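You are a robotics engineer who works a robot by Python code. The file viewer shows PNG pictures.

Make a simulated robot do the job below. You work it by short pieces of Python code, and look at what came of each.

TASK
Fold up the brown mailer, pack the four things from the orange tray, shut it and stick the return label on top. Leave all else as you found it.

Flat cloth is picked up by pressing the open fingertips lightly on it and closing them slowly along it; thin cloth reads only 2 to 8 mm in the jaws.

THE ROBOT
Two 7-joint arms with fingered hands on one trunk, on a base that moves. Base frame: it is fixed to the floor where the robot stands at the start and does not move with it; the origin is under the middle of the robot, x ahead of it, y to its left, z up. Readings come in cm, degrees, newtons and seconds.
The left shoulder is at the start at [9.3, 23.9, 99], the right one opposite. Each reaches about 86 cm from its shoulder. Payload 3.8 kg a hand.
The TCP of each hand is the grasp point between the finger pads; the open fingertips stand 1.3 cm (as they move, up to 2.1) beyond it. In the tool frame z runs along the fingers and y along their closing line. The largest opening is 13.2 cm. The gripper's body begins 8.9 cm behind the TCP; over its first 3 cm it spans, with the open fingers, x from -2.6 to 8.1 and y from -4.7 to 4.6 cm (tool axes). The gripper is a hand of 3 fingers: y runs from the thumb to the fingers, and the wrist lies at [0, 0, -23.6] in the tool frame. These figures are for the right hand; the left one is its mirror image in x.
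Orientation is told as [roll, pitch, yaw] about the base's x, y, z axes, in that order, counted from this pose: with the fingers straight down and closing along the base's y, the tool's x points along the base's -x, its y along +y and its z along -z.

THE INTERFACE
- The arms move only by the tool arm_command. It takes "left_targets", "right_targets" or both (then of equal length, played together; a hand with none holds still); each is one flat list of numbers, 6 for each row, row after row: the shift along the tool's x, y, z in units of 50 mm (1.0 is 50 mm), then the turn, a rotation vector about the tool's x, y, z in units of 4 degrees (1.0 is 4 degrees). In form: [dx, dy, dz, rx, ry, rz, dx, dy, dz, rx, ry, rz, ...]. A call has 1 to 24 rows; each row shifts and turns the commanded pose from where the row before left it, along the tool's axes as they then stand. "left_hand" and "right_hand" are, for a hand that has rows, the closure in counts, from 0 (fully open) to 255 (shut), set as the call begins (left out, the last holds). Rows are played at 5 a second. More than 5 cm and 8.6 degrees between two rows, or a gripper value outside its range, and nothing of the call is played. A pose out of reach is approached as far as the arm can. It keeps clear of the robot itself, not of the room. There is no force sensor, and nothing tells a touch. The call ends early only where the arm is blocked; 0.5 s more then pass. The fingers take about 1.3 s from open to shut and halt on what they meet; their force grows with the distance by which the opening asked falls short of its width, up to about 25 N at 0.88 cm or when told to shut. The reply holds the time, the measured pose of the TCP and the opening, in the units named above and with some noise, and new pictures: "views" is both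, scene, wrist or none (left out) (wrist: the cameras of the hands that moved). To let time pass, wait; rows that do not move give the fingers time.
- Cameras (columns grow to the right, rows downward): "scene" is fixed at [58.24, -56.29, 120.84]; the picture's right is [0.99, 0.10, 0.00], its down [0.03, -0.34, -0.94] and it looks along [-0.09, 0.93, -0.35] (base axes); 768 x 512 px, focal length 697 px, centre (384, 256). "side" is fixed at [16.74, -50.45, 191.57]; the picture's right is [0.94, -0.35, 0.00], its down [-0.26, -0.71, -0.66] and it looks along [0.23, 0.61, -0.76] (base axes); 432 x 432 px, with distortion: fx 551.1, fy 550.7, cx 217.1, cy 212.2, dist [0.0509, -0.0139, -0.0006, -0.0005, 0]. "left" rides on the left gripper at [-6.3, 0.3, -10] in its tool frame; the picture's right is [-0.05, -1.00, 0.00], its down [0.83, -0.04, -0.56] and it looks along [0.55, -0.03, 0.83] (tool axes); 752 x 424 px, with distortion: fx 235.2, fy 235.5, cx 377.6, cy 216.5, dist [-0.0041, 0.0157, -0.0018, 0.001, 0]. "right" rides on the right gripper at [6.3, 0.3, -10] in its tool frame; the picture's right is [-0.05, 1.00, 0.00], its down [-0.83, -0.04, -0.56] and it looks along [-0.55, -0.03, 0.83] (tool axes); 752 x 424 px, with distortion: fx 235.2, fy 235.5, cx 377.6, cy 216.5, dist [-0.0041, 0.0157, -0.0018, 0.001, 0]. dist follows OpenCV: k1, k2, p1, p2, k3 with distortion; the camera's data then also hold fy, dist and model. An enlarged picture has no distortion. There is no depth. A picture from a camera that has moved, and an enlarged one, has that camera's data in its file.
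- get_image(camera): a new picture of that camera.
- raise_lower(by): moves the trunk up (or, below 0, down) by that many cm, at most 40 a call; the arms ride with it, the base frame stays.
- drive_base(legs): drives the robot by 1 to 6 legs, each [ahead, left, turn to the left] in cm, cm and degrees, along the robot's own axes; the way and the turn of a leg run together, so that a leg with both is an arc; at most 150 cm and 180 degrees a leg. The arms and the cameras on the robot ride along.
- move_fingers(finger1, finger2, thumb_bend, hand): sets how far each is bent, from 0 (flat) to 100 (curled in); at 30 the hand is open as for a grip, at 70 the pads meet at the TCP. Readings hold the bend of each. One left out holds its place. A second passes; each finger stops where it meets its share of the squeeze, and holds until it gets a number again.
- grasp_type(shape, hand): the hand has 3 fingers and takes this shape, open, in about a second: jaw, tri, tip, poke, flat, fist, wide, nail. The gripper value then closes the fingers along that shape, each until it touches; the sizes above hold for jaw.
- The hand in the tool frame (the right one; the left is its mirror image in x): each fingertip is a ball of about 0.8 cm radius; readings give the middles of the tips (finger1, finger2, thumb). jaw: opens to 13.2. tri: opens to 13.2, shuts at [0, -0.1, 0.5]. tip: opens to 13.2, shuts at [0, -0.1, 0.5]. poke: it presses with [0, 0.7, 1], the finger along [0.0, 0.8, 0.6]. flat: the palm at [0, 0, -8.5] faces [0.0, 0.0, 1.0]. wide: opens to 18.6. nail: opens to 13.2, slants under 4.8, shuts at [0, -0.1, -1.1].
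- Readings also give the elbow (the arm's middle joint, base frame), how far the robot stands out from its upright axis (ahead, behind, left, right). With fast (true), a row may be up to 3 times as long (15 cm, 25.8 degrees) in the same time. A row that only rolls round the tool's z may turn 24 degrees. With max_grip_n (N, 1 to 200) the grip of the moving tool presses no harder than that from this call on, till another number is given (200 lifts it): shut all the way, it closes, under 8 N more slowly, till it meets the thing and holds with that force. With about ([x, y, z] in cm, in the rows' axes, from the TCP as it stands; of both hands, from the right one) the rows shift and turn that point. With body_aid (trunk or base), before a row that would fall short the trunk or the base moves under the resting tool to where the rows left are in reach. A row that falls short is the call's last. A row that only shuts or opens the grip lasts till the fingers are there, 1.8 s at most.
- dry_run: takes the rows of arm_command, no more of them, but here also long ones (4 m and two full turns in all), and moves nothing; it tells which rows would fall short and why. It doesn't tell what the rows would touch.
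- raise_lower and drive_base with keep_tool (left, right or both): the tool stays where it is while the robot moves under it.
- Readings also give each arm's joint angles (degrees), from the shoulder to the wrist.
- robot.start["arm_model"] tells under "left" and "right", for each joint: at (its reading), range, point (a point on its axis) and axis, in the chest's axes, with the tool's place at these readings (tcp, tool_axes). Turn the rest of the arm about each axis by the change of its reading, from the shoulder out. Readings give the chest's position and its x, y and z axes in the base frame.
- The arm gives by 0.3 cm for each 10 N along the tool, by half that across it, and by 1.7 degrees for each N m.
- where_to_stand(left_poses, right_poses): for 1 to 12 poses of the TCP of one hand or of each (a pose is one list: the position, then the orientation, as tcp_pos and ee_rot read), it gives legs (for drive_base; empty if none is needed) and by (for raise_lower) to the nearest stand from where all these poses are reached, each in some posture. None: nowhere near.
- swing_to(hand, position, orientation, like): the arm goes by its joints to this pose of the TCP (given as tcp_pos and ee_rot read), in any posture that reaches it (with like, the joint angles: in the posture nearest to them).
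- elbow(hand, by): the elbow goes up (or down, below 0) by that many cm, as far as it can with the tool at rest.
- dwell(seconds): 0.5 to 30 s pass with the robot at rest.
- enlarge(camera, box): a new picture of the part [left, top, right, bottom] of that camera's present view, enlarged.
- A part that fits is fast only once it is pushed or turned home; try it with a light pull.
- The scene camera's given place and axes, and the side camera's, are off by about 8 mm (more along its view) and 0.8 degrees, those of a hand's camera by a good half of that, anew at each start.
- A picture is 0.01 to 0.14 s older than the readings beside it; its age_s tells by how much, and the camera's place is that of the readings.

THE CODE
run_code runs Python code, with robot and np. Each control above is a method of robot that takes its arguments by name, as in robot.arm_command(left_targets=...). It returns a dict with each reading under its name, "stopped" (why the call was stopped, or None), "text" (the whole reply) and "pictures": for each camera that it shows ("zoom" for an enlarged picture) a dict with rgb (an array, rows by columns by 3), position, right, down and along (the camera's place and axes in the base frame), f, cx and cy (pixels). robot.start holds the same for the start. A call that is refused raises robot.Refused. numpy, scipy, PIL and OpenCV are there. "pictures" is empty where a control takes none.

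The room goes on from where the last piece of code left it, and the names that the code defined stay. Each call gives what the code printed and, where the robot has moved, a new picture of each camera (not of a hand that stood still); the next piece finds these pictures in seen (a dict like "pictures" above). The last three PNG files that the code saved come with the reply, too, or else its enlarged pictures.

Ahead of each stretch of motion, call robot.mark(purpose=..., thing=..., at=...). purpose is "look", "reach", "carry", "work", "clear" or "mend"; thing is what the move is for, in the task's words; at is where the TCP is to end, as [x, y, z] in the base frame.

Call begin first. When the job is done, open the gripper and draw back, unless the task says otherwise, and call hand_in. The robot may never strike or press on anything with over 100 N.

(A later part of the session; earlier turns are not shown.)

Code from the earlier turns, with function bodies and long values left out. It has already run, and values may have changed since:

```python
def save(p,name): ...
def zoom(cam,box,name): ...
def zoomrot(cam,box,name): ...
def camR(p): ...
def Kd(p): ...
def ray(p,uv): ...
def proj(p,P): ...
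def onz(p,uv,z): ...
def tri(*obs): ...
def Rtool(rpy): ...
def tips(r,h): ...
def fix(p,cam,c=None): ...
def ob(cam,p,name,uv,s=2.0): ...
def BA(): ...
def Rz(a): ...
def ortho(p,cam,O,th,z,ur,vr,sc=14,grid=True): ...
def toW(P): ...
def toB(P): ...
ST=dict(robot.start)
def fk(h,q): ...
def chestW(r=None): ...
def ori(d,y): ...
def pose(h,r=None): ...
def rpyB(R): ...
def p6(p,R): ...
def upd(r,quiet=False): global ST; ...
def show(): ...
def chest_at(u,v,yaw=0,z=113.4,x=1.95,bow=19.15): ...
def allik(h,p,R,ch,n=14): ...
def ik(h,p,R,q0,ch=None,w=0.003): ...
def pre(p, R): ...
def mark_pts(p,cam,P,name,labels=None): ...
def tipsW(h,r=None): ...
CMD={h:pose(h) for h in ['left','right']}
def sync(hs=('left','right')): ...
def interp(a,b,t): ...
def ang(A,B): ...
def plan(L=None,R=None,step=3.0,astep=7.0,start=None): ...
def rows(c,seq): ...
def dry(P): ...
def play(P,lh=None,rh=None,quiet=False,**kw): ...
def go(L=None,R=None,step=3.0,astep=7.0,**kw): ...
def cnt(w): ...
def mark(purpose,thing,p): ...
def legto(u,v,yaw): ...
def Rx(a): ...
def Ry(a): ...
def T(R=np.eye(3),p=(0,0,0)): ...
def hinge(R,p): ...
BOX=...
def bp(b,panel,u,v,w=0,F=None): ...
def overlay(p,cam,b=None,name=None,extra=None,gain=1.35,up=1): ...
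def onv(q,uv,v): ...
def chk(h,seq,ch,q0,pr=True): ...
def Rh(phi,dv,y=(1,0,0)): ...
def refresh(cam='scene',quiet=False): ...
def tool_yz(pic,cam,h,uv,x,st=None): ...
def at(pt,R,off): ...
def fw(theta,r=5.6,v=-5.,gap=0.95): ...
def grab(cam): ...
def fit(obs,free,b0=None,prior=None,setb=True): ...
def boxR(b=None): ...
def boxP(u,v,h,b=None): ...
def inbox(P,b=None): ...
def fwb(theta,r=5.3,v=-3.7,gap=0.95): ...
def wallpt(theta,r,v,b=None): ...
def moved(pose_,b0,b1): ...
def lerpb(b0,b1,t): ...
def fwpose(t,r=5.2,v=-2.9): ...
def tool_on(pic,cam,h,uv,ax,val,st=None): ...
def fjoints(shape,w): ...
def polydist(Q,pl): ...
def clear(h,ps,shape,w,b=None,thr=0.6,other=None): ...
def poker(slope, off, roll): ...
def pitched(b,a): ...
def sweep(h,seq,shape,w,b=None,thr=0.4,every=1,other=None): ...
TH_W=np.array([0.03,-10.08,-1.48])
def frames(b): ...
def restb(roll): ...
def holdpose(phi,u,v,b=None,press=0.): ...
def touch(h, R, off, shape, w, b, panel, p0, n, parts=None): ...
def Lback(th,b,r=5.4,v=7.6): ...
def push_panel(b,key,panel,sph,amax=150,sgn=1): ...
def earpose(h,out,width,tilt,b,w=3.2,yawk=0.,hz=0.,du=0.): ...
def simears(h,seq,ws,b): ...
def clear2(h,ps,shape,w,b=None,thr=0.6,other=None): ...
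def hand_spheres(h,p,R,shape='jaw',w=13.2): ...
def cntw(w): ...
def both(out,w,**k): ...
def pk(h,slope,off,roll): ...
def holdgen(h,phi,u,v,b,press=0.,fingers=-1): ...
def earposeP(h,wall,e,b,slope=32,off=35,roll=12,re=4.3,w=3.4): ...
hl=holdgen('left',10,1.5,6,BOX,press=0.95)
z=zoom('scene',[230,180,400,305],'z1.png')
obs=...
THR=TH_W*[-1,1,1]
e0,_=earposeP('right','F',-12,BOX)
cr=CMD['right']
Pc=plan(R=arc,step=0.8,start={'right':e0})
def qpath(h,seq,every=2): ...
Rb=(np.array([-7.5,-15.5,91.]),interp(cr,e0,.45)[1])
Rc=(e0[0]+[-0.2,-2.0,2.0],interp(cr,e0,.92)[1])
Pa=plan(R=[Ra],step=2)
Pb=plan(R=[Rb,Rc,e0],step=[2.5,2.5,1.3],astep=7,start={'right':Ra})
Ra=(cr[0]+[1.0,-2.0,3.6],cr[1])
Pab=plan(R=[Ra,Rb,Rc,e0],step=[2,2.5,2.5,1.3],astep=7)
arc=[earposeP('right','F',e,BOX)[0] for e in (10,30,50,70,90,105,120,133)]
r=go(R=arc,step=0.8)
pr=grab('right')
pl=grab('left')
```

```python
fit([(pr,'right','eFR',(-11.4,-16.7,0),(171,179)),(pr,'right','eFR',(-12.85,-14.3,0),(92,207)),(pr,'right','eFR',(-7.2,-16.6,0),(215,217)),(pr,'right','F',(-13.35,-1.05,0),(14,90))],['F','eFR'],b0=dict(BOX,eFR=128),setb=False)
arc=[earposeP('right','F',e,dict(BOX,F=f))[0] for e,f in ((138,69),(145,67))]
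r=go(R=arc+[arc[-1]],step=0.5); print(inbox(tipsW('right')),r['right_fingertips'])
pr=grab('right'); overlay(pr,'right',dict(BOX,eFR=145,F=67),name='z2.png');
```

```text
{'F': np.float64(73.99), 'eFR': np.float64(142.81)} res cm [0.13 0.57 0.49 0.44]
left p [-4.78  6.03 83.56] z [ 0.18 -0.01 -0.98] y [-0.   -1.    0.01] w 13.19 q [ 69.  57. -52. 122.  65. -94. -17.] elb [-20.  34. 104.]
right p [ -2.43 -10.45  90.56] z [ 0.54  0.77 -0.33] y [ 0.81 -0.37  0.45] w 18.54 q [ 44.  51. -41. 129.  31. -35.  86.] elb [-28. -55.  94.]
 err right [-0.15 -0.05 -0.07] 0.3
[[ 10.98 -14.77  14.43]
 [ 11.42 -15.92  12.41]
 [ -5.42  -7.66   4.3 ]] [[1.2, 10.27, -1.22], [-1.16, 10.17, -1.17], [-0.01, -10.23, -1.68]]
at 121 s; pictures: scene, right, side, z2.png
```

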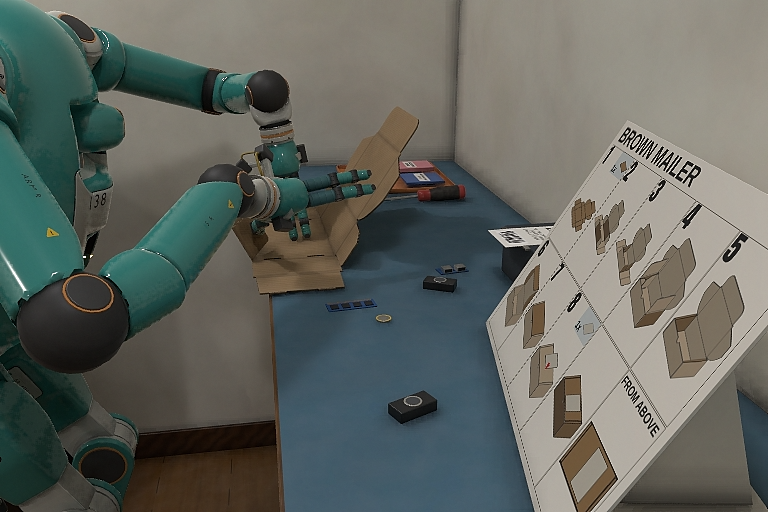

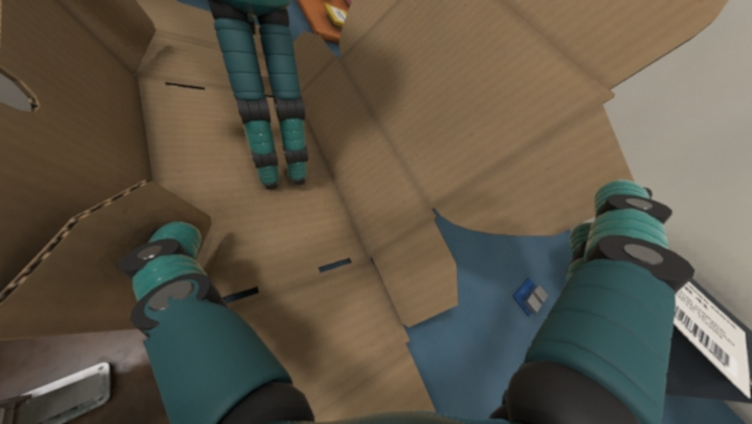

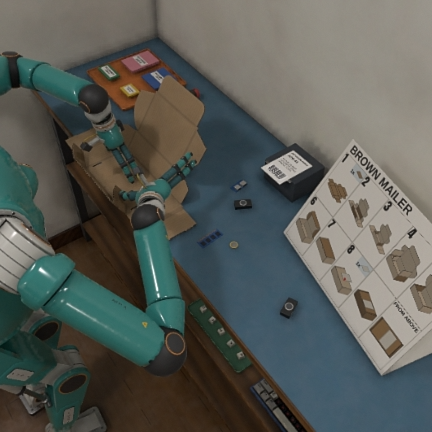

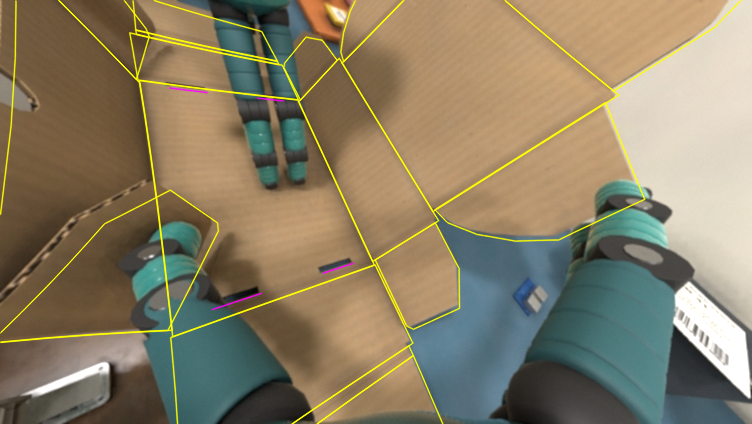

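```python
_cl=clear
def boxd(C,lo,hi): return np.linalg.norm(np.maximum(np.maximum(np.array(lo)-C,C-np.array(hi)),0),axis=1)
def clear(h,ps,shape,w,b=None,thr=0.6,other=None):
    out=_cl(h,ps,shape,w,b,thr,other); C,r_,N=hand_spheres(h,ps[0],ps[1],shape,w)
    for k,lo,hi in (('disp',[24.5,-33.5,82],[37,-20.3,89.5]),('label',[21.9,-30.8,89.3],[33,-22.8,89.6])):
        d=boxd(C,lo,hi)-r_; i=np.argmin(d)
        if d[i]<max(thr,1.2): out[k]=(N[i],round(float(d[i]),2))
    d=38.3-C[:,0]-r_
    if d.min()<2: out['wall']=round(float(d.min()),1)
    return out
bb=dict(BOX,eFR=68)
back=[earposeP('right','F',e,BOX)[0] for e in (128,105,85,65)]
Rp=back[-1][1]
b0_,_=earposeP('right','B',-8,bb)
mid=[at(boxP(-2,-17.0,4.0),Rp,THR),at(boxP(9,-18.8,2.8),Rp,THR),at(boxP(11.5,-17.2,1.9),Rp,THR),b0_]
Pa=plan(R=back+mid,step=[1.3]*4+[2.2,3,2,1.3])
sweep('right',plan(R=mid,step=1.5,start={'right':back[-1]})['right'],'wide',18.5,bb)
arc=[earposeP('right','B',e,bb)[0] for e in (10,30,50,70,90,105,120,132)]
sweep('right',arc,'wide',18.5,[dict(bb,eBR=e) for e in (10,30,50,70,90,105,120,132)],thr=0.3)
mark('reach','right back ear of the brown mailer',b0_[0])
r=play(Pa); print(inbox(tipsW('right')))
pr=grab('right'); overlay(pr,'right',bb,name='z2.png'); z=zoom('scene',[230,150,430,305],'z1.png');overlay(z,'scene',bb,name='z1.png');
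```

```text
right 15 {'label': ('f2_tip', 1.19)}
   right 0 {'eBR': ('th_d', 0.01)}
   right 1 {'eBR': ('th_d', 0.03)}
   right 2 {'eBR': ('th_tip', 0.02)}
   right 3 {'eBR': ('th_tip', 0.0)}
   right 4 {'eBR': ('th_tip', 0.04)}
   right 5 {'eBR': ('th_tip', 0.02)}
   right 6 {'eBR': ('th_tip', 0.05)}
   right 7 {'eBR': ('th_tip', 0.05)}
left p [-4.78  6.08 83.56] z [ 0.18 -0.02 -0.98] y [-0.   -1.    0.02] w 13.1 q [ 69.  57. -51. 122.  65. -94. -17.] elb [-19.  34. 104.]
right p [ 13.9  -16.96  87.8 ] z [ 0.54  0.77 -0.33] y [ 0.81 -0.37  0.45] w 18.43 q [ 84.  62. -88.  92.  59.   8.  84.] elb [-18. -54. 109.]
 err right [-0.06 -0.1   0.24] 0.2
[[ 27.13 -21.75  11.65]
 [ 27.57 -22.9    9.64]
 [ 10.98 -14.53   1.54]]
at 126 s; pictures: scene, right, side, z2.png, z1.png
```

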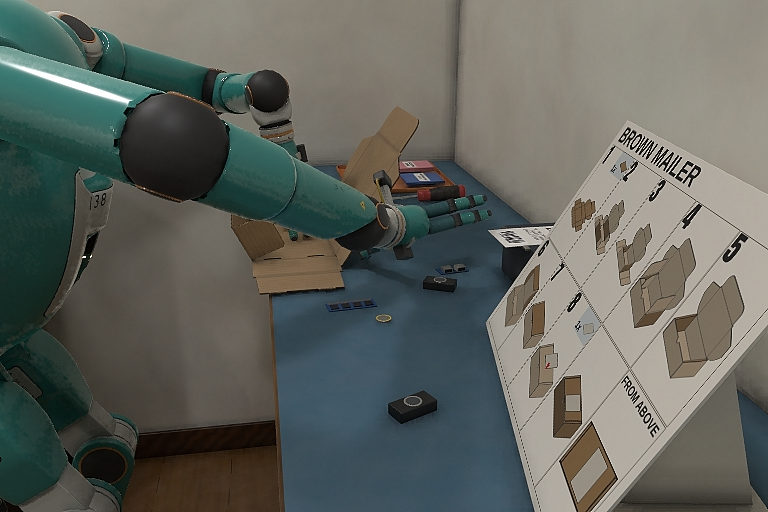

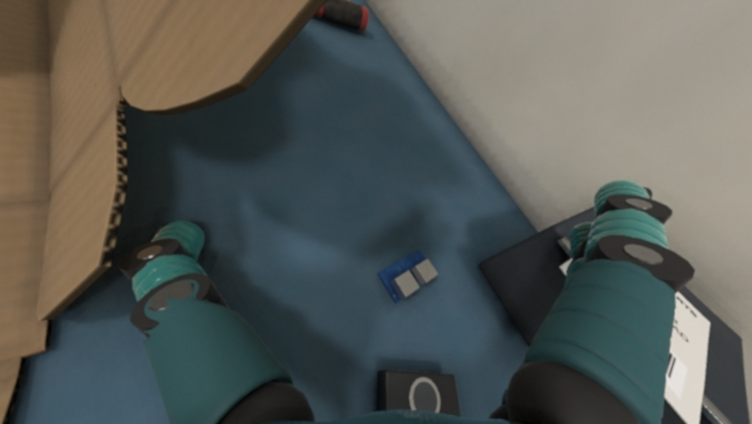

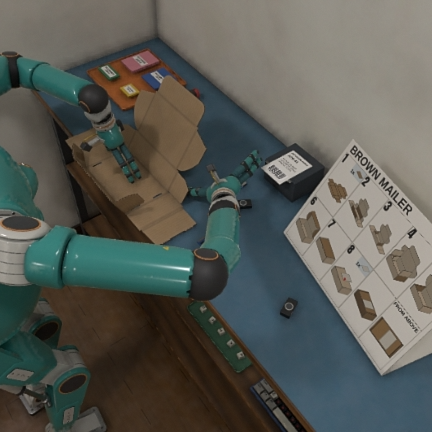

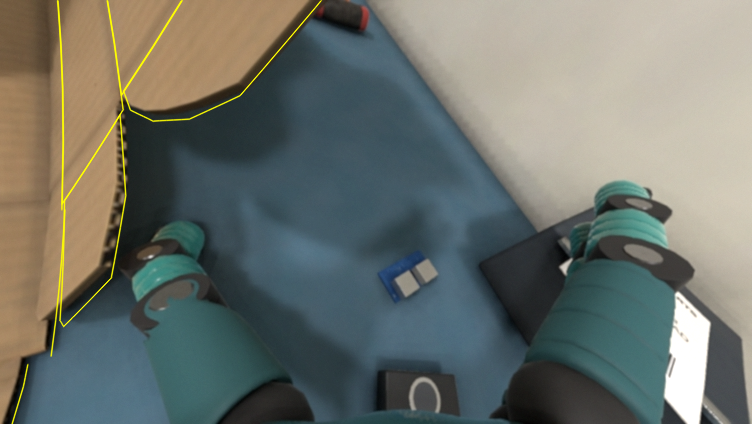

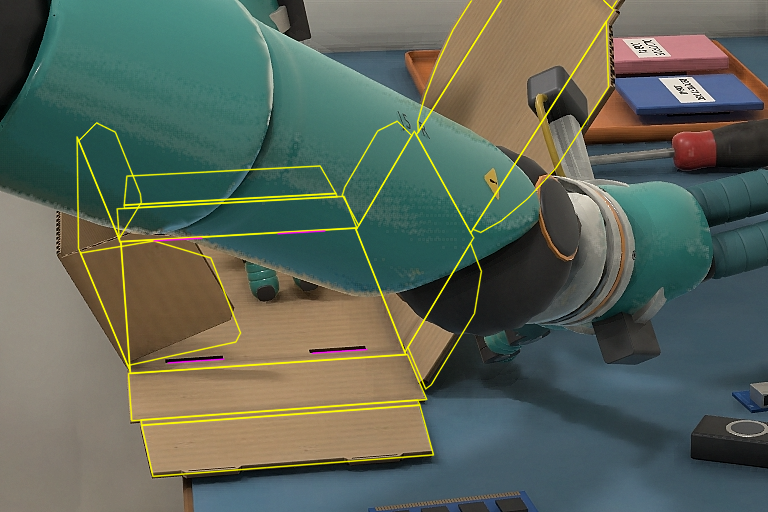

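```python
fit([(z,'scene','F',(-13.35,-10.5,0),(58,256)),(z,'scene','eFR',(-7.2,-16.6,0),(233,318))],['F','eFR'],b0=dict(BOX,F=65,eFR=70))
arc=[earposeP('right','B',e,dict(BOX,B=61),slope=34,off=np.interp(e,[0,60],[35,30]),w=3.0)[0] for e in (10,30,50,70,90,105,120,132,139)]
P=plan(R=arc,step=0.8); r=dry(P)
mark('work','right back ear of the brown mailer',arc[-1][0])
r=play(P); print(inbox(tipsW('right')),r['right_fingertips'])
pr=grab('right'); overlay(pr,'right',dict(BOX,eBR=139),name='z2.png'); pl=grab('left'); overlay(pl,'left',dict(BOX,eBR=139),name='z3.png');
```

```text
{'F': np.float64(63.85), 'eFR': np.float64(71.86)} res cm [0.03 0.01]
every row is in reach
right fingertips at the last pose, as now bent (base frame): [[56.4, 52.0, 96.2], [57.2, 50.8, 94.3], [38.5, 52.4, 86.7]]
left p [-4.77  6.06 83.53] z [ 0.18 -0.02 -0.98] y [-0.01 -1.    0.02] w 13.07 q [ 69.  57. -52. 122.  65. -94. -17.] elb [-19.  34. 104.]
right p [ 7.79 -9.88 90.65] z [ 0.47  0.79 -0.39] y [ 0.86 -0.29  0.43] w 18.5 q [ 77.  58. -70. 106.  54. -14.  84.] elb [-18. -54. 106.]
 err right [-0.21 -0.1   0.28] 0.2
[[ 21.78 -13.65  14.34]
 [ 22.22 -14.86  12.36]
 [  4.7   -8.16   4.7 ]] [[1.2, 10.27, -1.22], [-1.16, 10.17, -1.17], [-0.04, -10.06, -1.49]]
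at 130 s; pictures: scene, right, side, z2.png, z3.png
```

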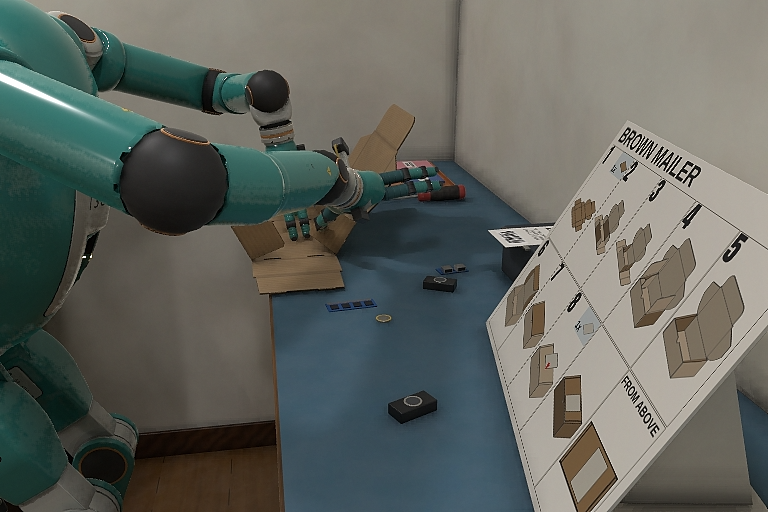

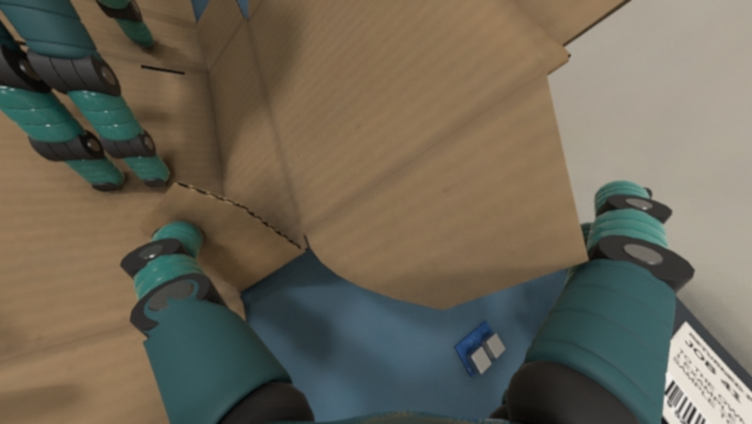

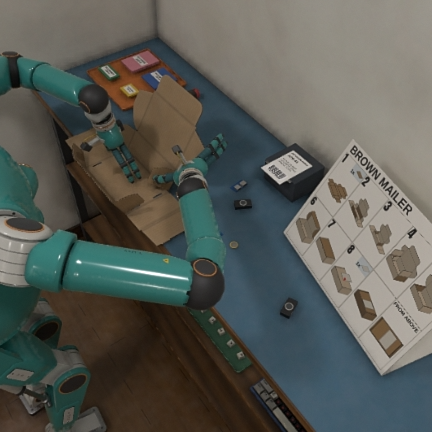

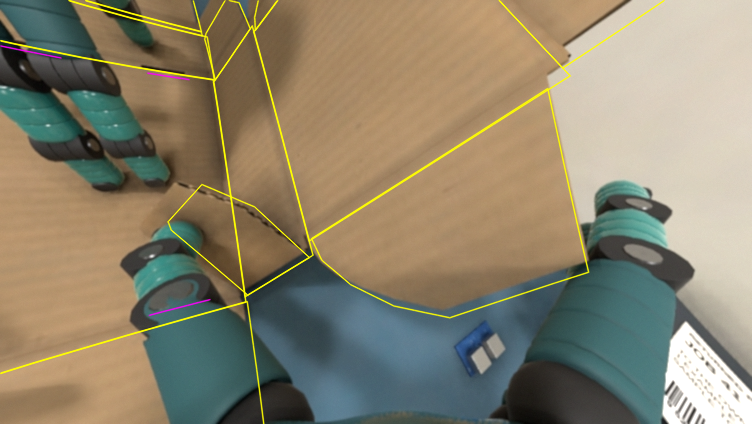

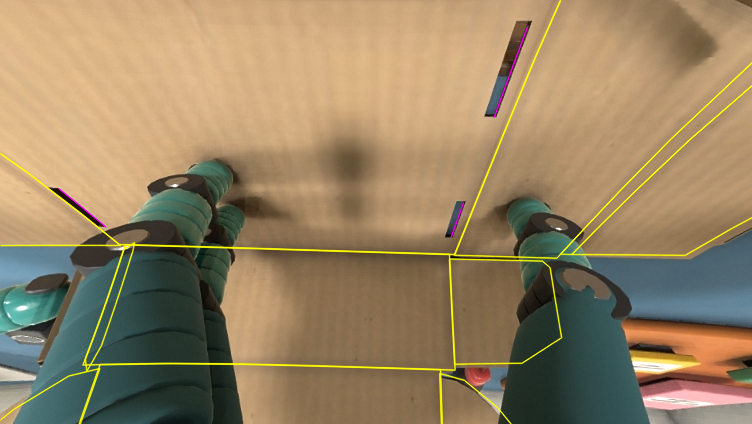

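```python
bB=dict(BOX,B=60)
arc=[earposeP('right','B',e,bB,slope=34,off=30,w=3.0)[0] for e in (146,)]
back=[earposeP('right','B',e,bB,slope=34,off=30,w=3.0)[0] for e in (125,105,85,62)]
bb=dict(BOX,eBR=70,B=60)
Rh_=pk('right',24,32,12)
hk0=at([-12.3,-26.6,80.9],Rh_,THR); hk1=at([-11.55,-23.7,80.3],Rh_,THR)
mid=[at(boxP(1,-20,5),back[-1][1],THR),at([-12.6,-26.3,85],Rh_,THR),hk0,hk1]
Pm=plan(R=mid,step=[2.5,3,2,1.2],start={'right':back[-1]})
sweep('right',Pm['right'],'wide',18.5,bb,thr=0.35); qpath('right',Pm['right'])
P=plan(R=arc+back+mid,step=[0.5]+[1.3]*4+[2.5,3,2,1.2]); r=dry(P)
```

```text
right 12 {'table': ('th_m', 0.11)}
   right 13 {'iR': ('th_d', 0.17), 'table': ('th_m', -0.21)}
right q min [ 13.  59. -64. 107.  89. -28. -10.] max [ 70.  75. -14. 118. 125. -12.  47.] err 0.0 elbow z min 95.0 v ext 64.0
every row is in reach
right fingertips at the last pose, as now bent (base frame): [[50.7, 31.5, 89.0], [51.3, 30.7, 86.8], [32.6, 34.6, 80.3]]
at 130 s; pictures: scene, side
```

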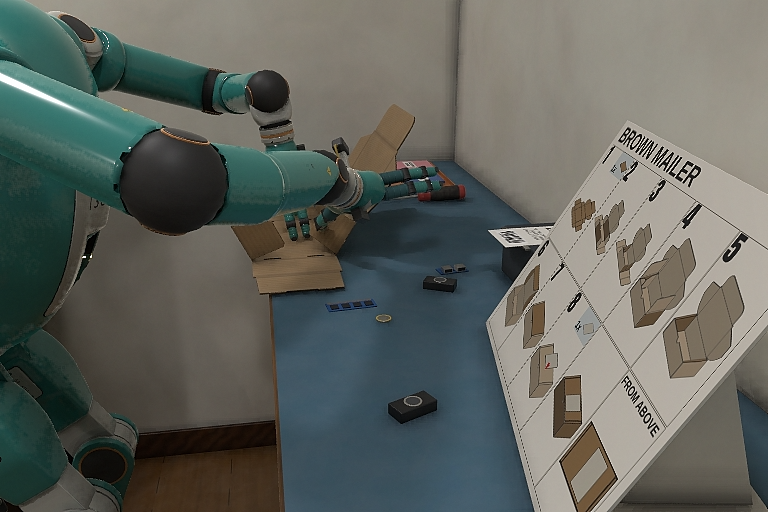

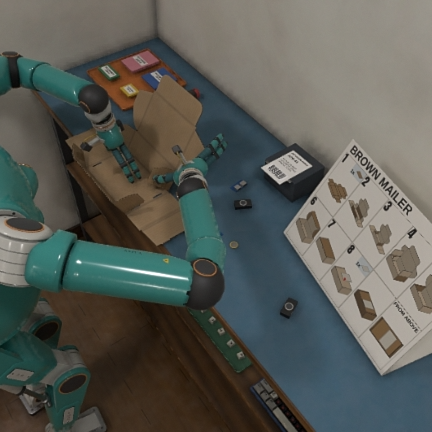

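```python
for sl,off,ro in [(24,42,12),(24,48,14),(20,45,18),(28,45,10)]:
    Rh_=pk('right',sl,off,ro); hk1=at([-11.5,-23.8,80.4],Rh_,THR)
    print(sl,off,ro,clear('right',hk1,'wide',18.5,bb,thr=0.9),chk('right',[hk1],None,[20,60,-20,115,90,-25,20],False))
```

```text
24 42 12 {'iR': ('th_d', 0.19), 'table': ('th_tip', 0.19)} [(array([  7.,  47.,  -9., 117., 102., -24.,   2.]), np.float64(0.0), array([-46., -57.,  90.]), array([-19., -46.,  88.]))]
24 48 14 {'iR': ('th_d', 0.28), 'table': ('th_tip', 0.18)} [(array([  2.,  41.,  -6., 119., 102., -22.,  -4.]), np.float64(0.0), array([-49., -55.,  88.]), array([-21., -45.,  87.]))]
20 45 18 {'iR': ('th_d', 0.4), 'table': ('th_tip', 0.2)} [(array([  4.,  33.,  -1., 114., 111., -34., -15.]), np.float64(0.0), array([-49., -52.,  86.]), array([-20., -46.,  86.]))]
28 45 10 {'iR': ('th_d', 0.07), 'table': ('th_tip', 0.19)} [(array([  7.,  55., -14., 122.,  84., -14.,  23.]), np.float64(0.0), array([-45., -60.,  93.]), array([-20., -45.,  90.]))]
at 130 s; pictures: none, as the robot has not moved
```

```python
Rh_=pk('right',24,42,12)
hk0=at([-12.3,-26.6,80.9],Rh_,THR); hk1=at([-11.7,-23.9,80.35],Rh_,THR)
mid=[at(boxP(1,-20,5),back[-1][1],THR),at([-12.6,-26.3,85],Rh_,THR),hk0,hk1]
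mark('work','right back ear of the brown mailer',arc[0][0]); go(R=arc+[arc[0]],step=0.4,quiet=True); print(ST['right_fingertips'])
mark('reach','right side flap of the brown mailer',hk1[0])
r=go(R=back+mid,step=[1.3]*4+[2.5,3,2,1.1]); print(tipsW('right'))
pr=grab('right'); overlay(pr,'right',bb,name='z2.png'); z=zoom('scene',[215,170,415,325],'z1.png');overlay(z,'scene',bb,name='z1.png');
```

```text
[[1.15, 10.04, -1.07], [-1.16, 10.17, -1.17], [-0.03, -10.26, -1.61]]
left p [-4.78  6.09 83.56] z [ 0.18 -0.01 -0.98] y [-0.   -1.    0.01] w 13.19 q [ 69.  57. -52. 122.  65. -94. -17.] elb [-20.  34. 104.]
right p [ -3.57 -28.23  84.27] z [ 0.65  0.74 -0.17] y [ 0.73 -0.55  0.42] w 18.45 q [ 46.  83. -73. 119.  79.  28.  46.] elb [-33. -64. 107.]
 err right [-0.16  0.1  -0.01] 0.4
[[  2.65 -34.15  89.75]
 [  3.29 -35.12  87.67]
 [-11.96 -23.82  80.34]]
at 136 s; pictures: scene, right, side, z2.png, z1.png
```

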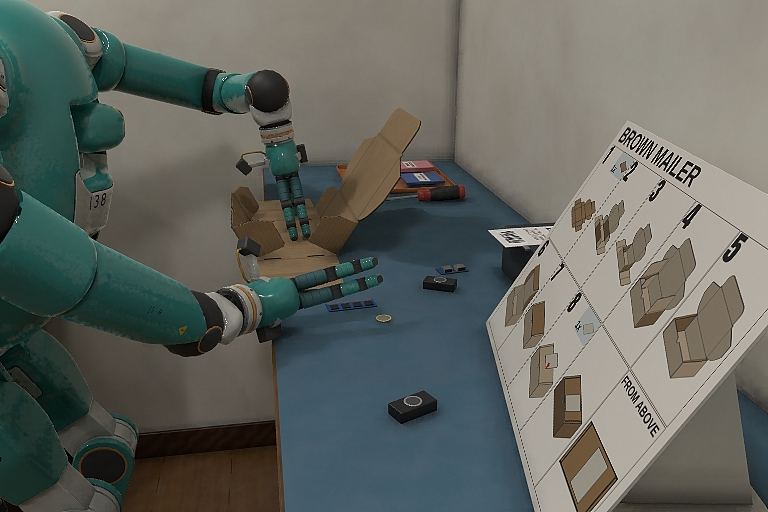

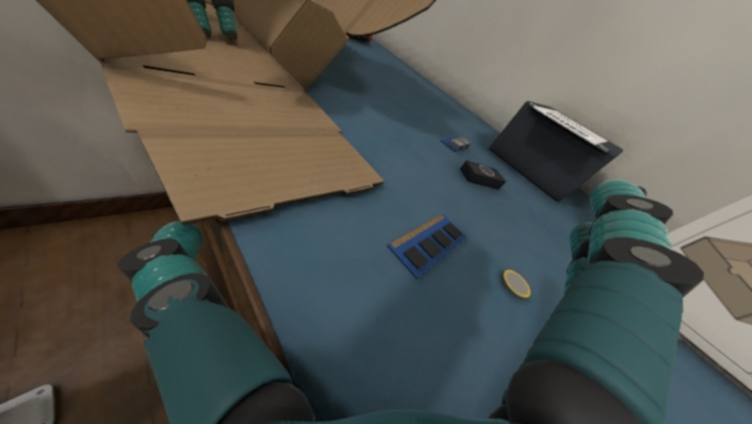

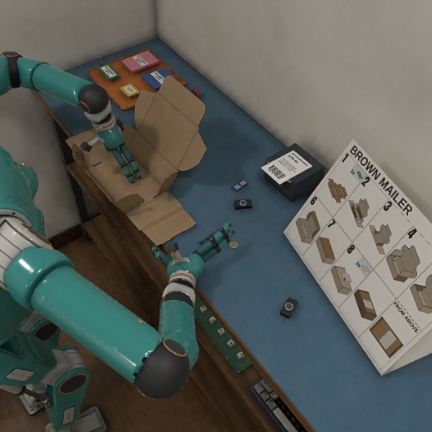

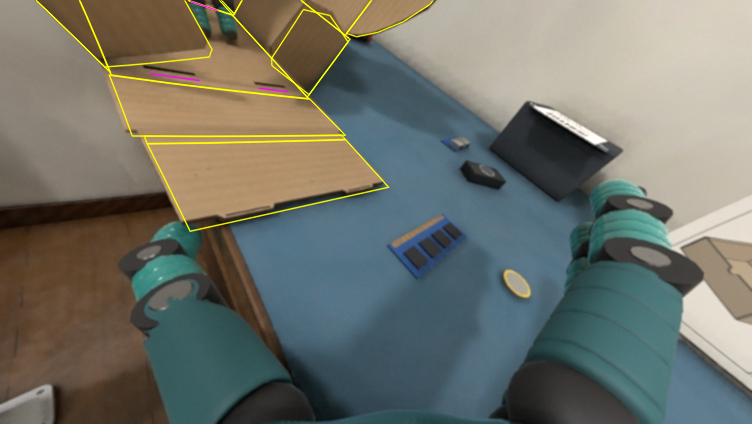

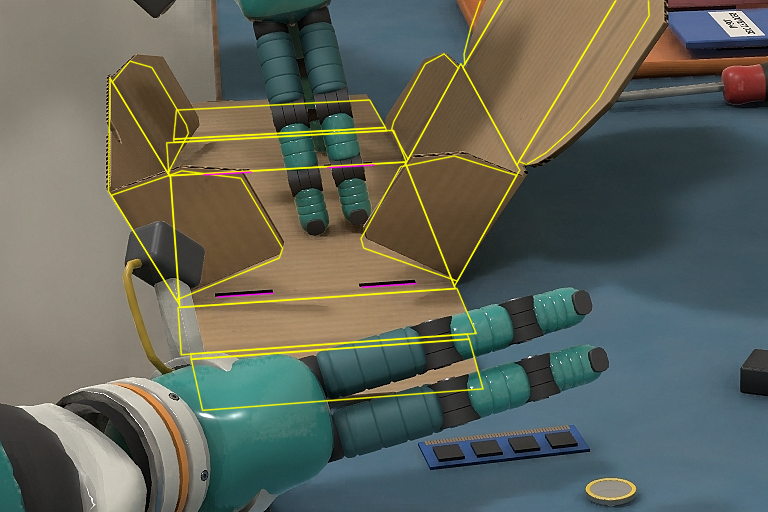

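```python
BOX.update(eBR=70,B=59,oR=0)
def sidepose(h,th,b,r=5.3,u=-0.8,slope=26,off=36):
    n='L' if h=='left' else 'R'; s=1 if h=='left' else -1; key='o'+n; bb=dict(b,**{key:th}); F=frames(bb)[key]
    return touch(h,boxR(b)@pk(h,slope,off,12),TH_W*[s,1,1],'wide',18.5,bb,key,bp(bb,key,u,s*(10.85+r)),-F[:3,2],['th_tip','th_d'])
lift=[at(p,Rh_,THR) for p in [(-11.25,-23.6,80.8),(-11.1,-23.4,82.0),(-10.5,-22.8,83.2),(-9.3,-21.5,84.0),(-8.0,-19,84.2)]]
arc=[sidepose('right',t,BOX) for t in (33,45,58,70,82,92,98)]
for t,ps in zip((33,45,58,70,82,92,98),arc): print(t,inbox(ps[0]+ps[1]@THR),clear('right',ps,'wide',18.5,dict(BOX,oR=t,eFR=max(72,t),eBR=max(70,t)),thr=.3))
P=plan(R=lift+arc[:3],step=[.5,.8,.9,1.2,1.4,1.2,.9,.9]); r=dry(P)
mark('work','right side wall of the brown mailer',arc[-1][0])
r=play(P); print(inbox(tipsW('right')),r['right_fingertips'])
pr=grab('right'); overlay(pr,'right',dict(BOX,oR=58),name='z2.png'); z=zoom('scene',[215,150,415,305],'z1.png');overlay(z,'scene',dict(BOX,oR=58),name='z1.png');
```

```text
33 [ -0.8  -15.87   2.01] {'oR': ('th_tip', 0.03), 'bR': ('th_d', -0.05), 'iR': ('th_d', -0.04)}
45 [ -0.8  -15.34   3.01] {'oR': ('th_tip', 0.0)}
58 [ -0.8  -14.59   3.91] {'oR': ('th_tip', 0.03)}
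70 [ -0.8 -13.7   4.6] {'oR': ('th_tip', 0.01)}
82 [ -0.8  -12.73   5.09] {'oR': ('th_tip', 0.05)}
92 [ -0.8  -11.81   5.34] {'oR': ('th_tip', 0.04)}
98 [ -0.8  -11.25   5.41] {'oR': ('th_tip', 0.04)}
every row is in reach
right fingertips at the last pose, as now bent (base frame): [[52.5, 40.9, 95.4], [53.2, 40.0, 93.3], [34.8, 44.4, 86.1]]
left p [-4.77  6.04 83.55] z [ 0.17 -0.01 -0.98] y [-0.   -1.    0.01] w 13.19 q [ 70.  57. -52. 122.  65. -94. -17.] elb [-20.  34. 103.]
right p [  1.87 -18.08  89.73] z [ 0.55  0.8  -0.24] y [ 0.8  -0.43  0.42] w 18.49 q [ 69.  74. -78. 120. 118.  14.  18.] elb [-24. -60. 108.]
 err right [-0.22 -0.17 -0.15] 0.5
[[ 14.76 -23.11  13.1 ]
 [ 15.41 -24.16  11.06]
 [ -1.27 -14.75   3.64]] [[1.22, 10.04, -1.22], [-1.16, 10.17, -1.17], [0.01, -10.33, -1.57]]
at 141 s; pictures: scene, right, side, z2.png, z1.png
```

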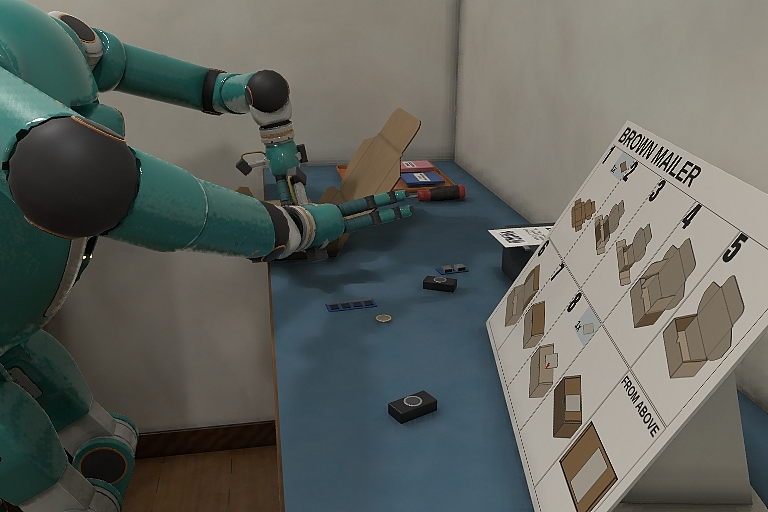

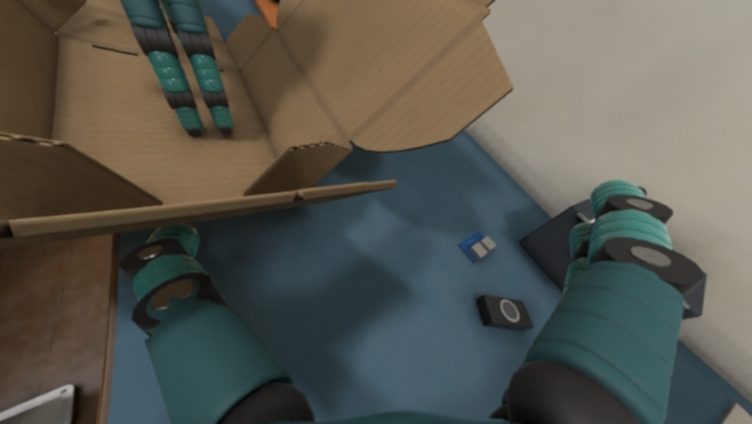

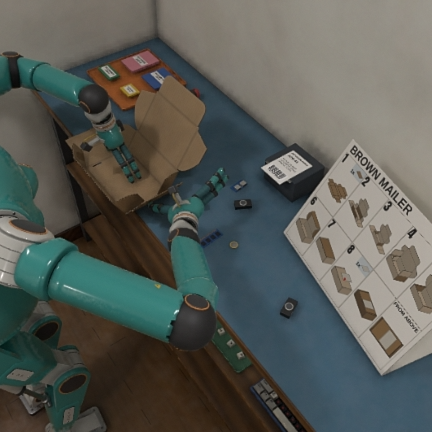

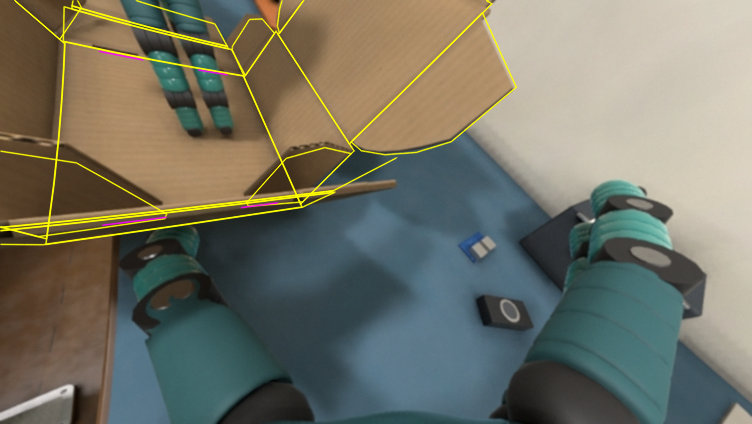

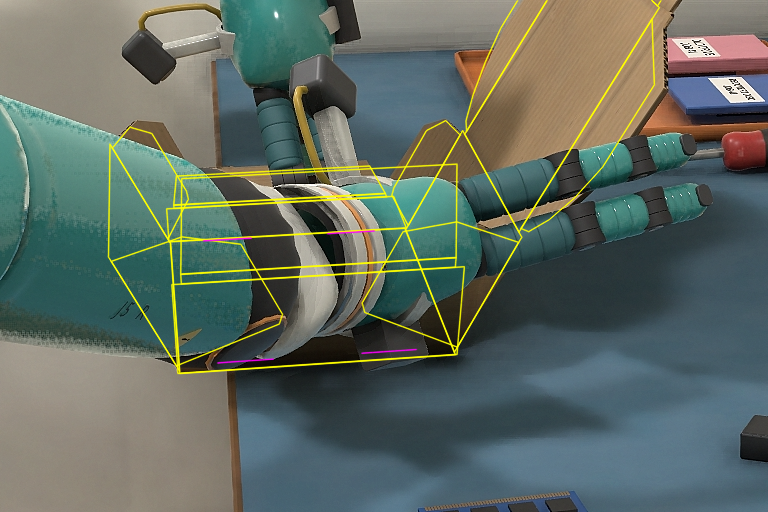

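```python
P=plan(R=arc[3:],step=0.6); P['right']+=[P['right'][-1]]*2
r=play(P); print(inbox(tipsW('right')),r['right_fingertips'])
bt=dict(BOX,oR=95,eFR=95,eBR=95)
pr=grab('right'); overlay(pr,'right',bt,name='z2.png'); pl=grab('left'); overlay(pl,'left',bt,name='z3.png'); zsd=zoom('side',[70,100,220,250],'z1.png');overlay(zsd,'side',bt,name='z1.png',up=1.6);
```

```text
left p [-4.78  6.05 83.55] z [ 0.18 -0.01 -0.98] y [-0.   -1.    0.01] w 13.19 q [ 69.  57. -51. 122.  65. -94. -17.] elb [-20.  34. 103.]
right p [  1.96 -14.81  91.25] z [ 0.55  0.8  -0.25] y [ 0.81 -0.43  0.41] w 18.46 q [ 80.  72. -88. 122. 132.  19.   9.] elb [-22. -59. 110.]
 err right [-0.05 -0.23 -0.12] 0.5
[[ 14.98 -19.82  14.59]
 [ 15.62 -20.86  12.54]
 [ -1.07 -11.6    5.24]] [[1.22, 10.04, -1.22], [-1.16, 10.17, -1.17], [-0.01, -10.23, -1.63]]
at 143 s; pictures: scene, right, side, z2.png, z3.png, z1.png
```

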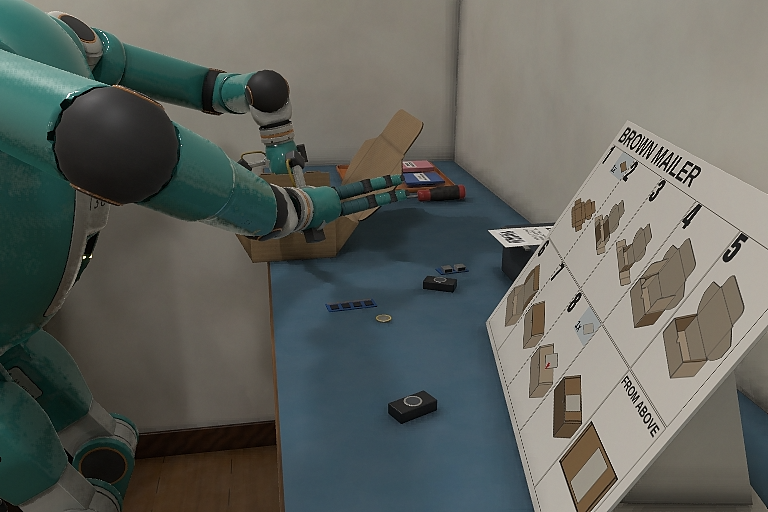

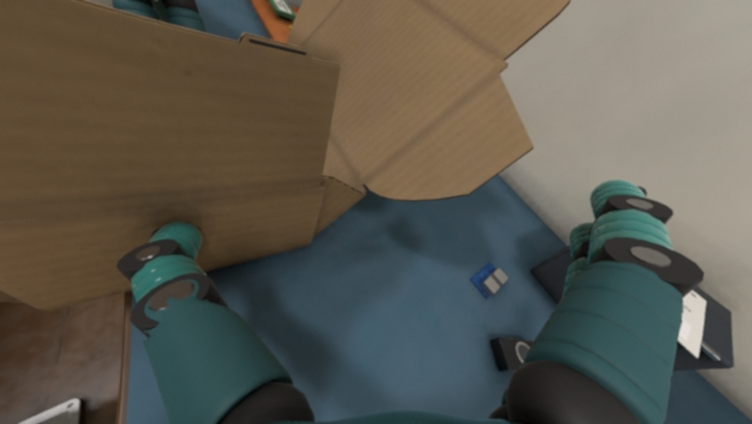

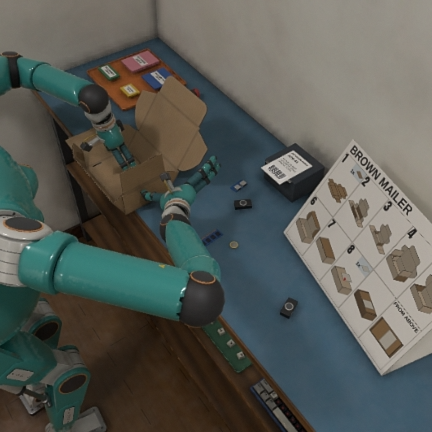

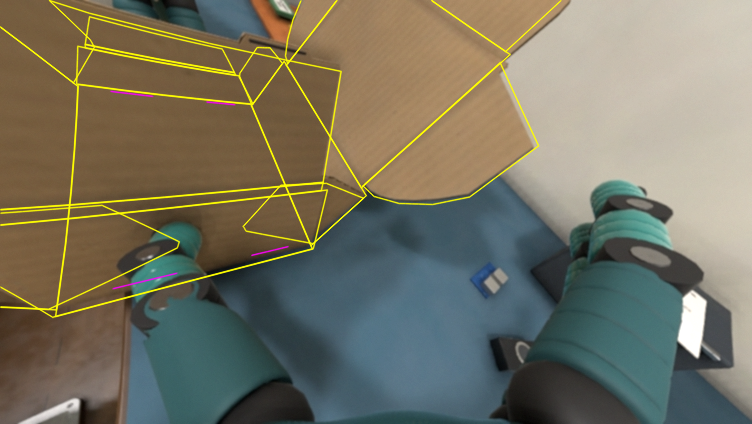

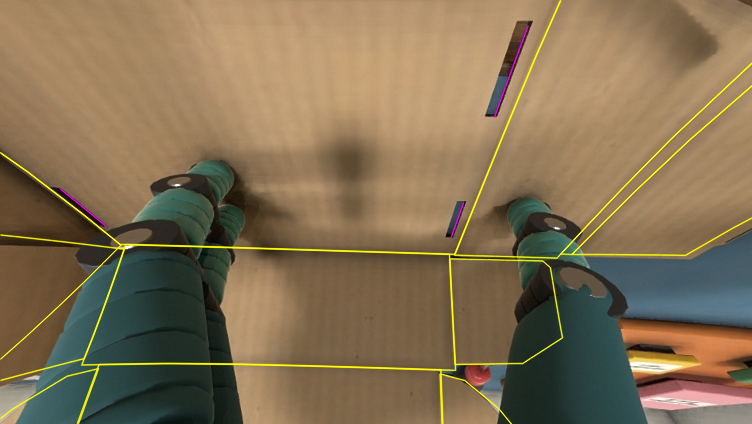

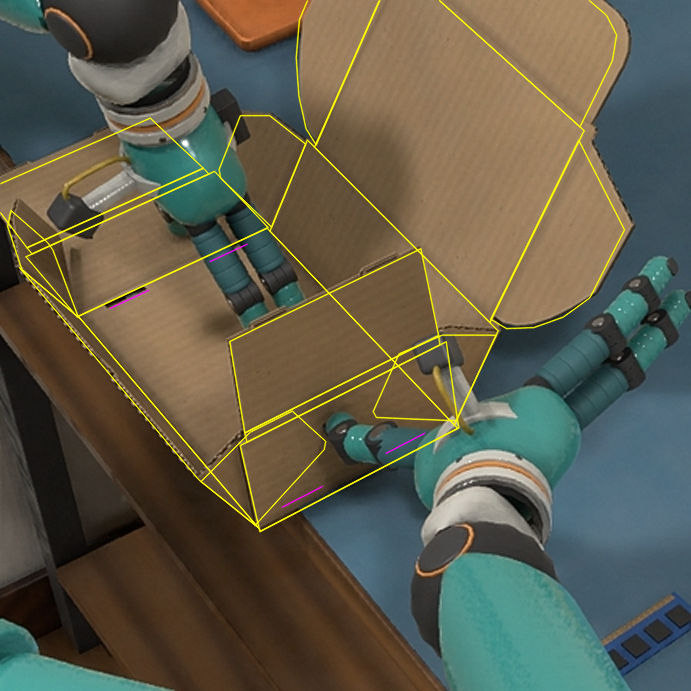

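```python
pts=[(-12.3,7.5,27),(-12.3,10.6,30),(-10.6,11.4,32),(-9.2,10.8,34),(-8.2,9.6,36)]
seq=[at(boxP(-0.8,v,h_),boxR()@pk('right',sl,34,12),THR) for v,h_,sl in pts]
P=plan(R=seq,step=[1.2,1.2,.7,.7,.6]); P['right']+=[P['right'][-1]]*2
sweep('right',P['right'][-3:],'wide',18.5,dict(BOX,oR=80,bR=40,iR=40),thr=.5,other=('left',hl[0],hl[1],'jaw',13.2)); r=dry(P)
mark('work','right inner wall of the brown mailer',seq[-1][0])
r=play(P); print(inbox(tipsW('right')),r['right_fingertips'])
bt=dict(BOX,oR=82,bR=40,iR=40,eFR=85,eBR=85)
zsd=zoom('side',[70,100,220,250],'z1.png');overlay(zsd,'side',bt,name='z1.png',up=1.6); z=zoom('scene',[215,130,415,285],'z2.png');
```

```text
right 0 {'iR': ('th_tip', 0.03)}
   right 1 {'iR': ('th_tip', 0.03)}
   right 2 {'iR': ('th_tip', 0.03)}
every row is in reach
right fingertips at the last pose, as now bent (base frame): [[50.4, 49.3, 102.1], [51.2, 48.1, 100.2], [32.9, 50.5, 91.8]]
left p [-4.77  6.08 83.54] z [ 0.18 -0.01 -0.98] y [-0.   -1.    0.01] w 13.16 q [ 69.  57. -52. 121.  64. -94. -17.] elb [-20.  34. 104.]
right p [  1.78 -10.86  95.97] z [ 0.52  0.76 -0.39] y [ 0.82 -0.33  0.46] w 18.46 q [ 117.   65. -117.  125.  153.   26.    6.] elb [-17. -52. 123.]
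 err right [-0.27 -0.32  0.03] 0.4
[[ 15.16 -14.67  19.89]
 [ 15.78 -16.04  18.04]
 [ -1.3   -8.56   9.72]] [[1.22, 10.04, -1.22], [-1.16, 10.17, -1.17], [0.02, -10.21, -1.63]]
at 146 s; pictures: scene, right, side, z1.png, z2.png
```

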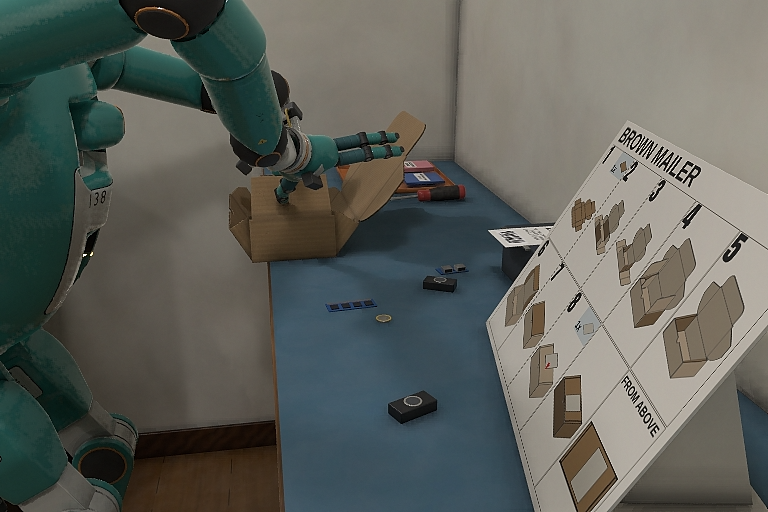

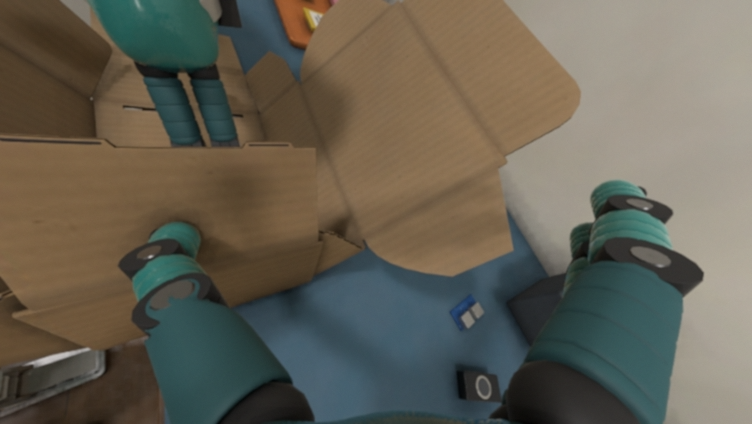

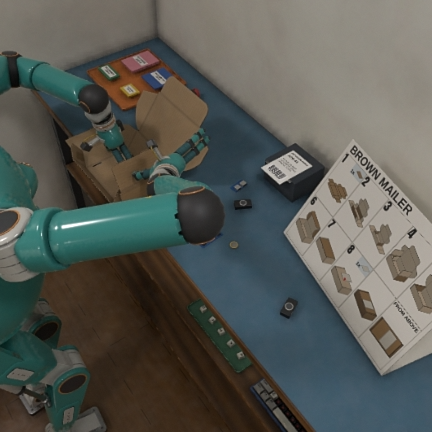

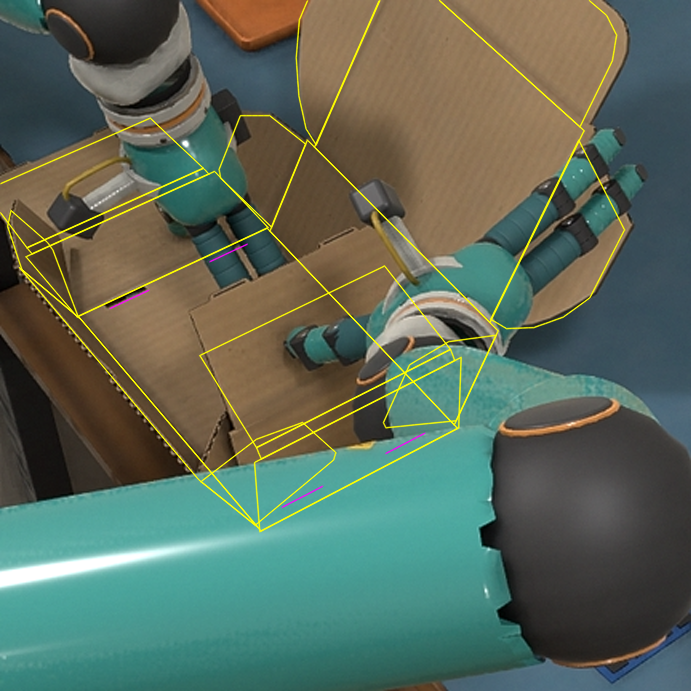

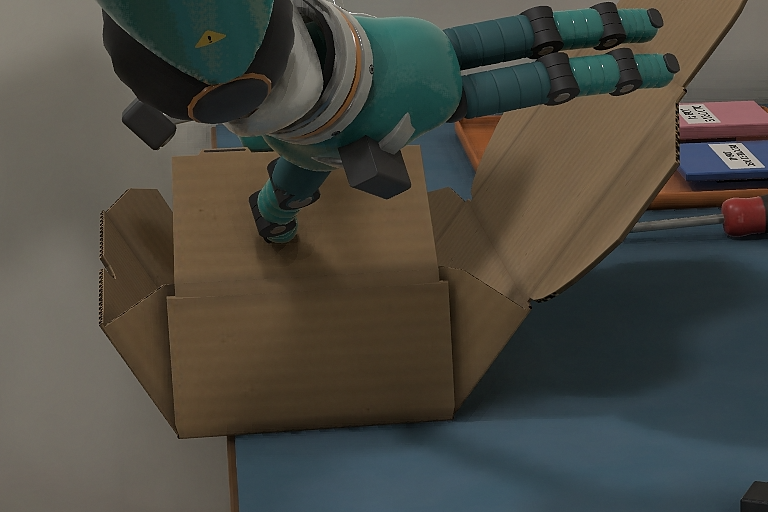

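```python
pr=grab('right')
obs=[(z,'scene','oR',(-6.78,-17.55,-.14),(168,297)),(z,'scene','oR',(6.78,-17.55,-.14),(447,281)),(z,'scene','iR',(-6.05,-24.7,-.14),(172,157)),(z,'scene','iR',(6.05,-24.7,-.14),(422,146)),(pr,'right','iR',(6.05,-24.7,-.14),(316,148)),(pr,'right','oR',(6.78,-17.55,-.14),(322,241)),
(z,'scene','F',(-13.35,-10.5,0),(102,324)),(z,'scene','B',(13.4,-10.5,0),(530,305)),(zsd,'side','iR',(-6.05,-24.7,-.14),(190/1.6,312/1.6))]
fit(obs,['oR','bR','iR','F','B'],b0=dict(BOX,oR=92,bR=28,iR=28))
BOX.update(eFR=92,eBR=92,eFL=18,eBL=3)
overlay(z,'scene',name='z2.png'); overlay(pr,'right',name='z3.png')
# V-squeeze study
def vpose(width,tipv,tilt,b,h_=4.3,s=1,pitch=0,yw=0):
    t=np.radians(tilt); R=boxR(b)@Rz(yw)@Ry(-pitch)@ori([0,-s*np.sin(t),-np.cos(t)],[1,0,0]); tz=fjoints('wide',width)[3,1]
    return boxP(0,s*tipv,h_,b)-R[:,2]*tz,R
bu=dict(BOX,F=90,B=90,eFL=70,eBL=70,lid=-3)
for tilt in (45,60,72):
  for tipv in (10.3,9.5,8.7):
    for w in np.arange(13,18.6,.1):
        c=clear('left',vpose(w,tipv,tilt,bu),'wide',w,bu,thr=3)
        if min(c['F'][1],c['B'][1])>-0.05: break
    print(tilt,tipv,round(w,1),{k:v for k,v in c.items() if v[1]<0.6})
```

```text
{'oR': np.float64(108.58), 'bR': np.float64(0.49), 'iR': np.float64(14.25), 'F': np.float64(61.45), 'B': np.float64(55.23)} res cm [0.16 0.17 0.08 0.08 0.11 0.14 0.08 0.12 0.11]
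45 10.3 15.4 {'F': ('th_d', 0.33), 'B': ('f1_d', -0.01), 'lid': ('f1_d', 0.45), 'eBL': ('f1_d', -0.0), 'eFL': ('th_d', 0.33), 'dL': ('f1_m', -0.95)}
45 9.5 16.1 {'F': ('th_d', 0.16), 'B': ('f1_m', -0.02), 'lid': ('f1_d', 0.28), 'eBL': ('f1_m', 0.15), 'eFL': ('th_d', 0.16), 'dL': ('f1_m', -1.04)}
45 8.7 16.9 {'F': ('th_m', -0.04), 'B': ('f1_m', 0.18), 'lid': ('f1_m', -0.04), 'eBL': ('f1_m', 0.45), 'eFL': ('th_m', 0.01), 'dL': ('f1_m', -1.24)}
60 10.3 14.3 {'F': ('th_d', 0.18), 'B': ('f1_d', -0.04), 'eBL': ('f1_d', -0.04), 'eFL': ('th_d', 0.18), 'dL': ('f1_d', -0.04)}
60 9.5 15.5 {'F': ('th_d', 0.06), 'B': ('f1_d', -0.02), 'lid': ('f1_d', 0.36), 'eBL': ('f1_d', -0.02), 'eFL': ('th_d', 0.06), 'dL': ('f1_m', -0.45)}
60 8.7 16.6 {'F': ('th_m', 0.11), 'B': ('f1_m', -0.01), 'lid': ('f1_m', 0.35), 'eBL': ('f1_m', 0.05), 'eFL': ('th_m', 0.11), 'dL': ('f1_m', -1.01)}
72 10.3 14.0 {'F': ('th_d', 0.07), 'B': ('f1_d', -0.03), 'eBL': ('f1_d', -0.03), 'eFL': ('th_d', 0.07), 'dL': ('f1_d', 0.3)}
72 9.5 15.2 {'F': ('th_d', 0.07), 'B': ('f1_d', -0.02), 'eBL': ('f1_d', -0.02), 'eFL': ('th_d', 0.07), 'dL': ('f1_m', 0.27)}
72 8.7 15.9 {'F': ('th_d', 0.03), 'B': ('f1_m', -0.04), 'lid': ('f1_d', 0.38), 'eBL': ('f1_m', -0.04), 'eFL': ('th_d', 0.03), 'dL': ('f1_m', -0.0)}
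at 146 s; pictures: z2.png, z3.png
```

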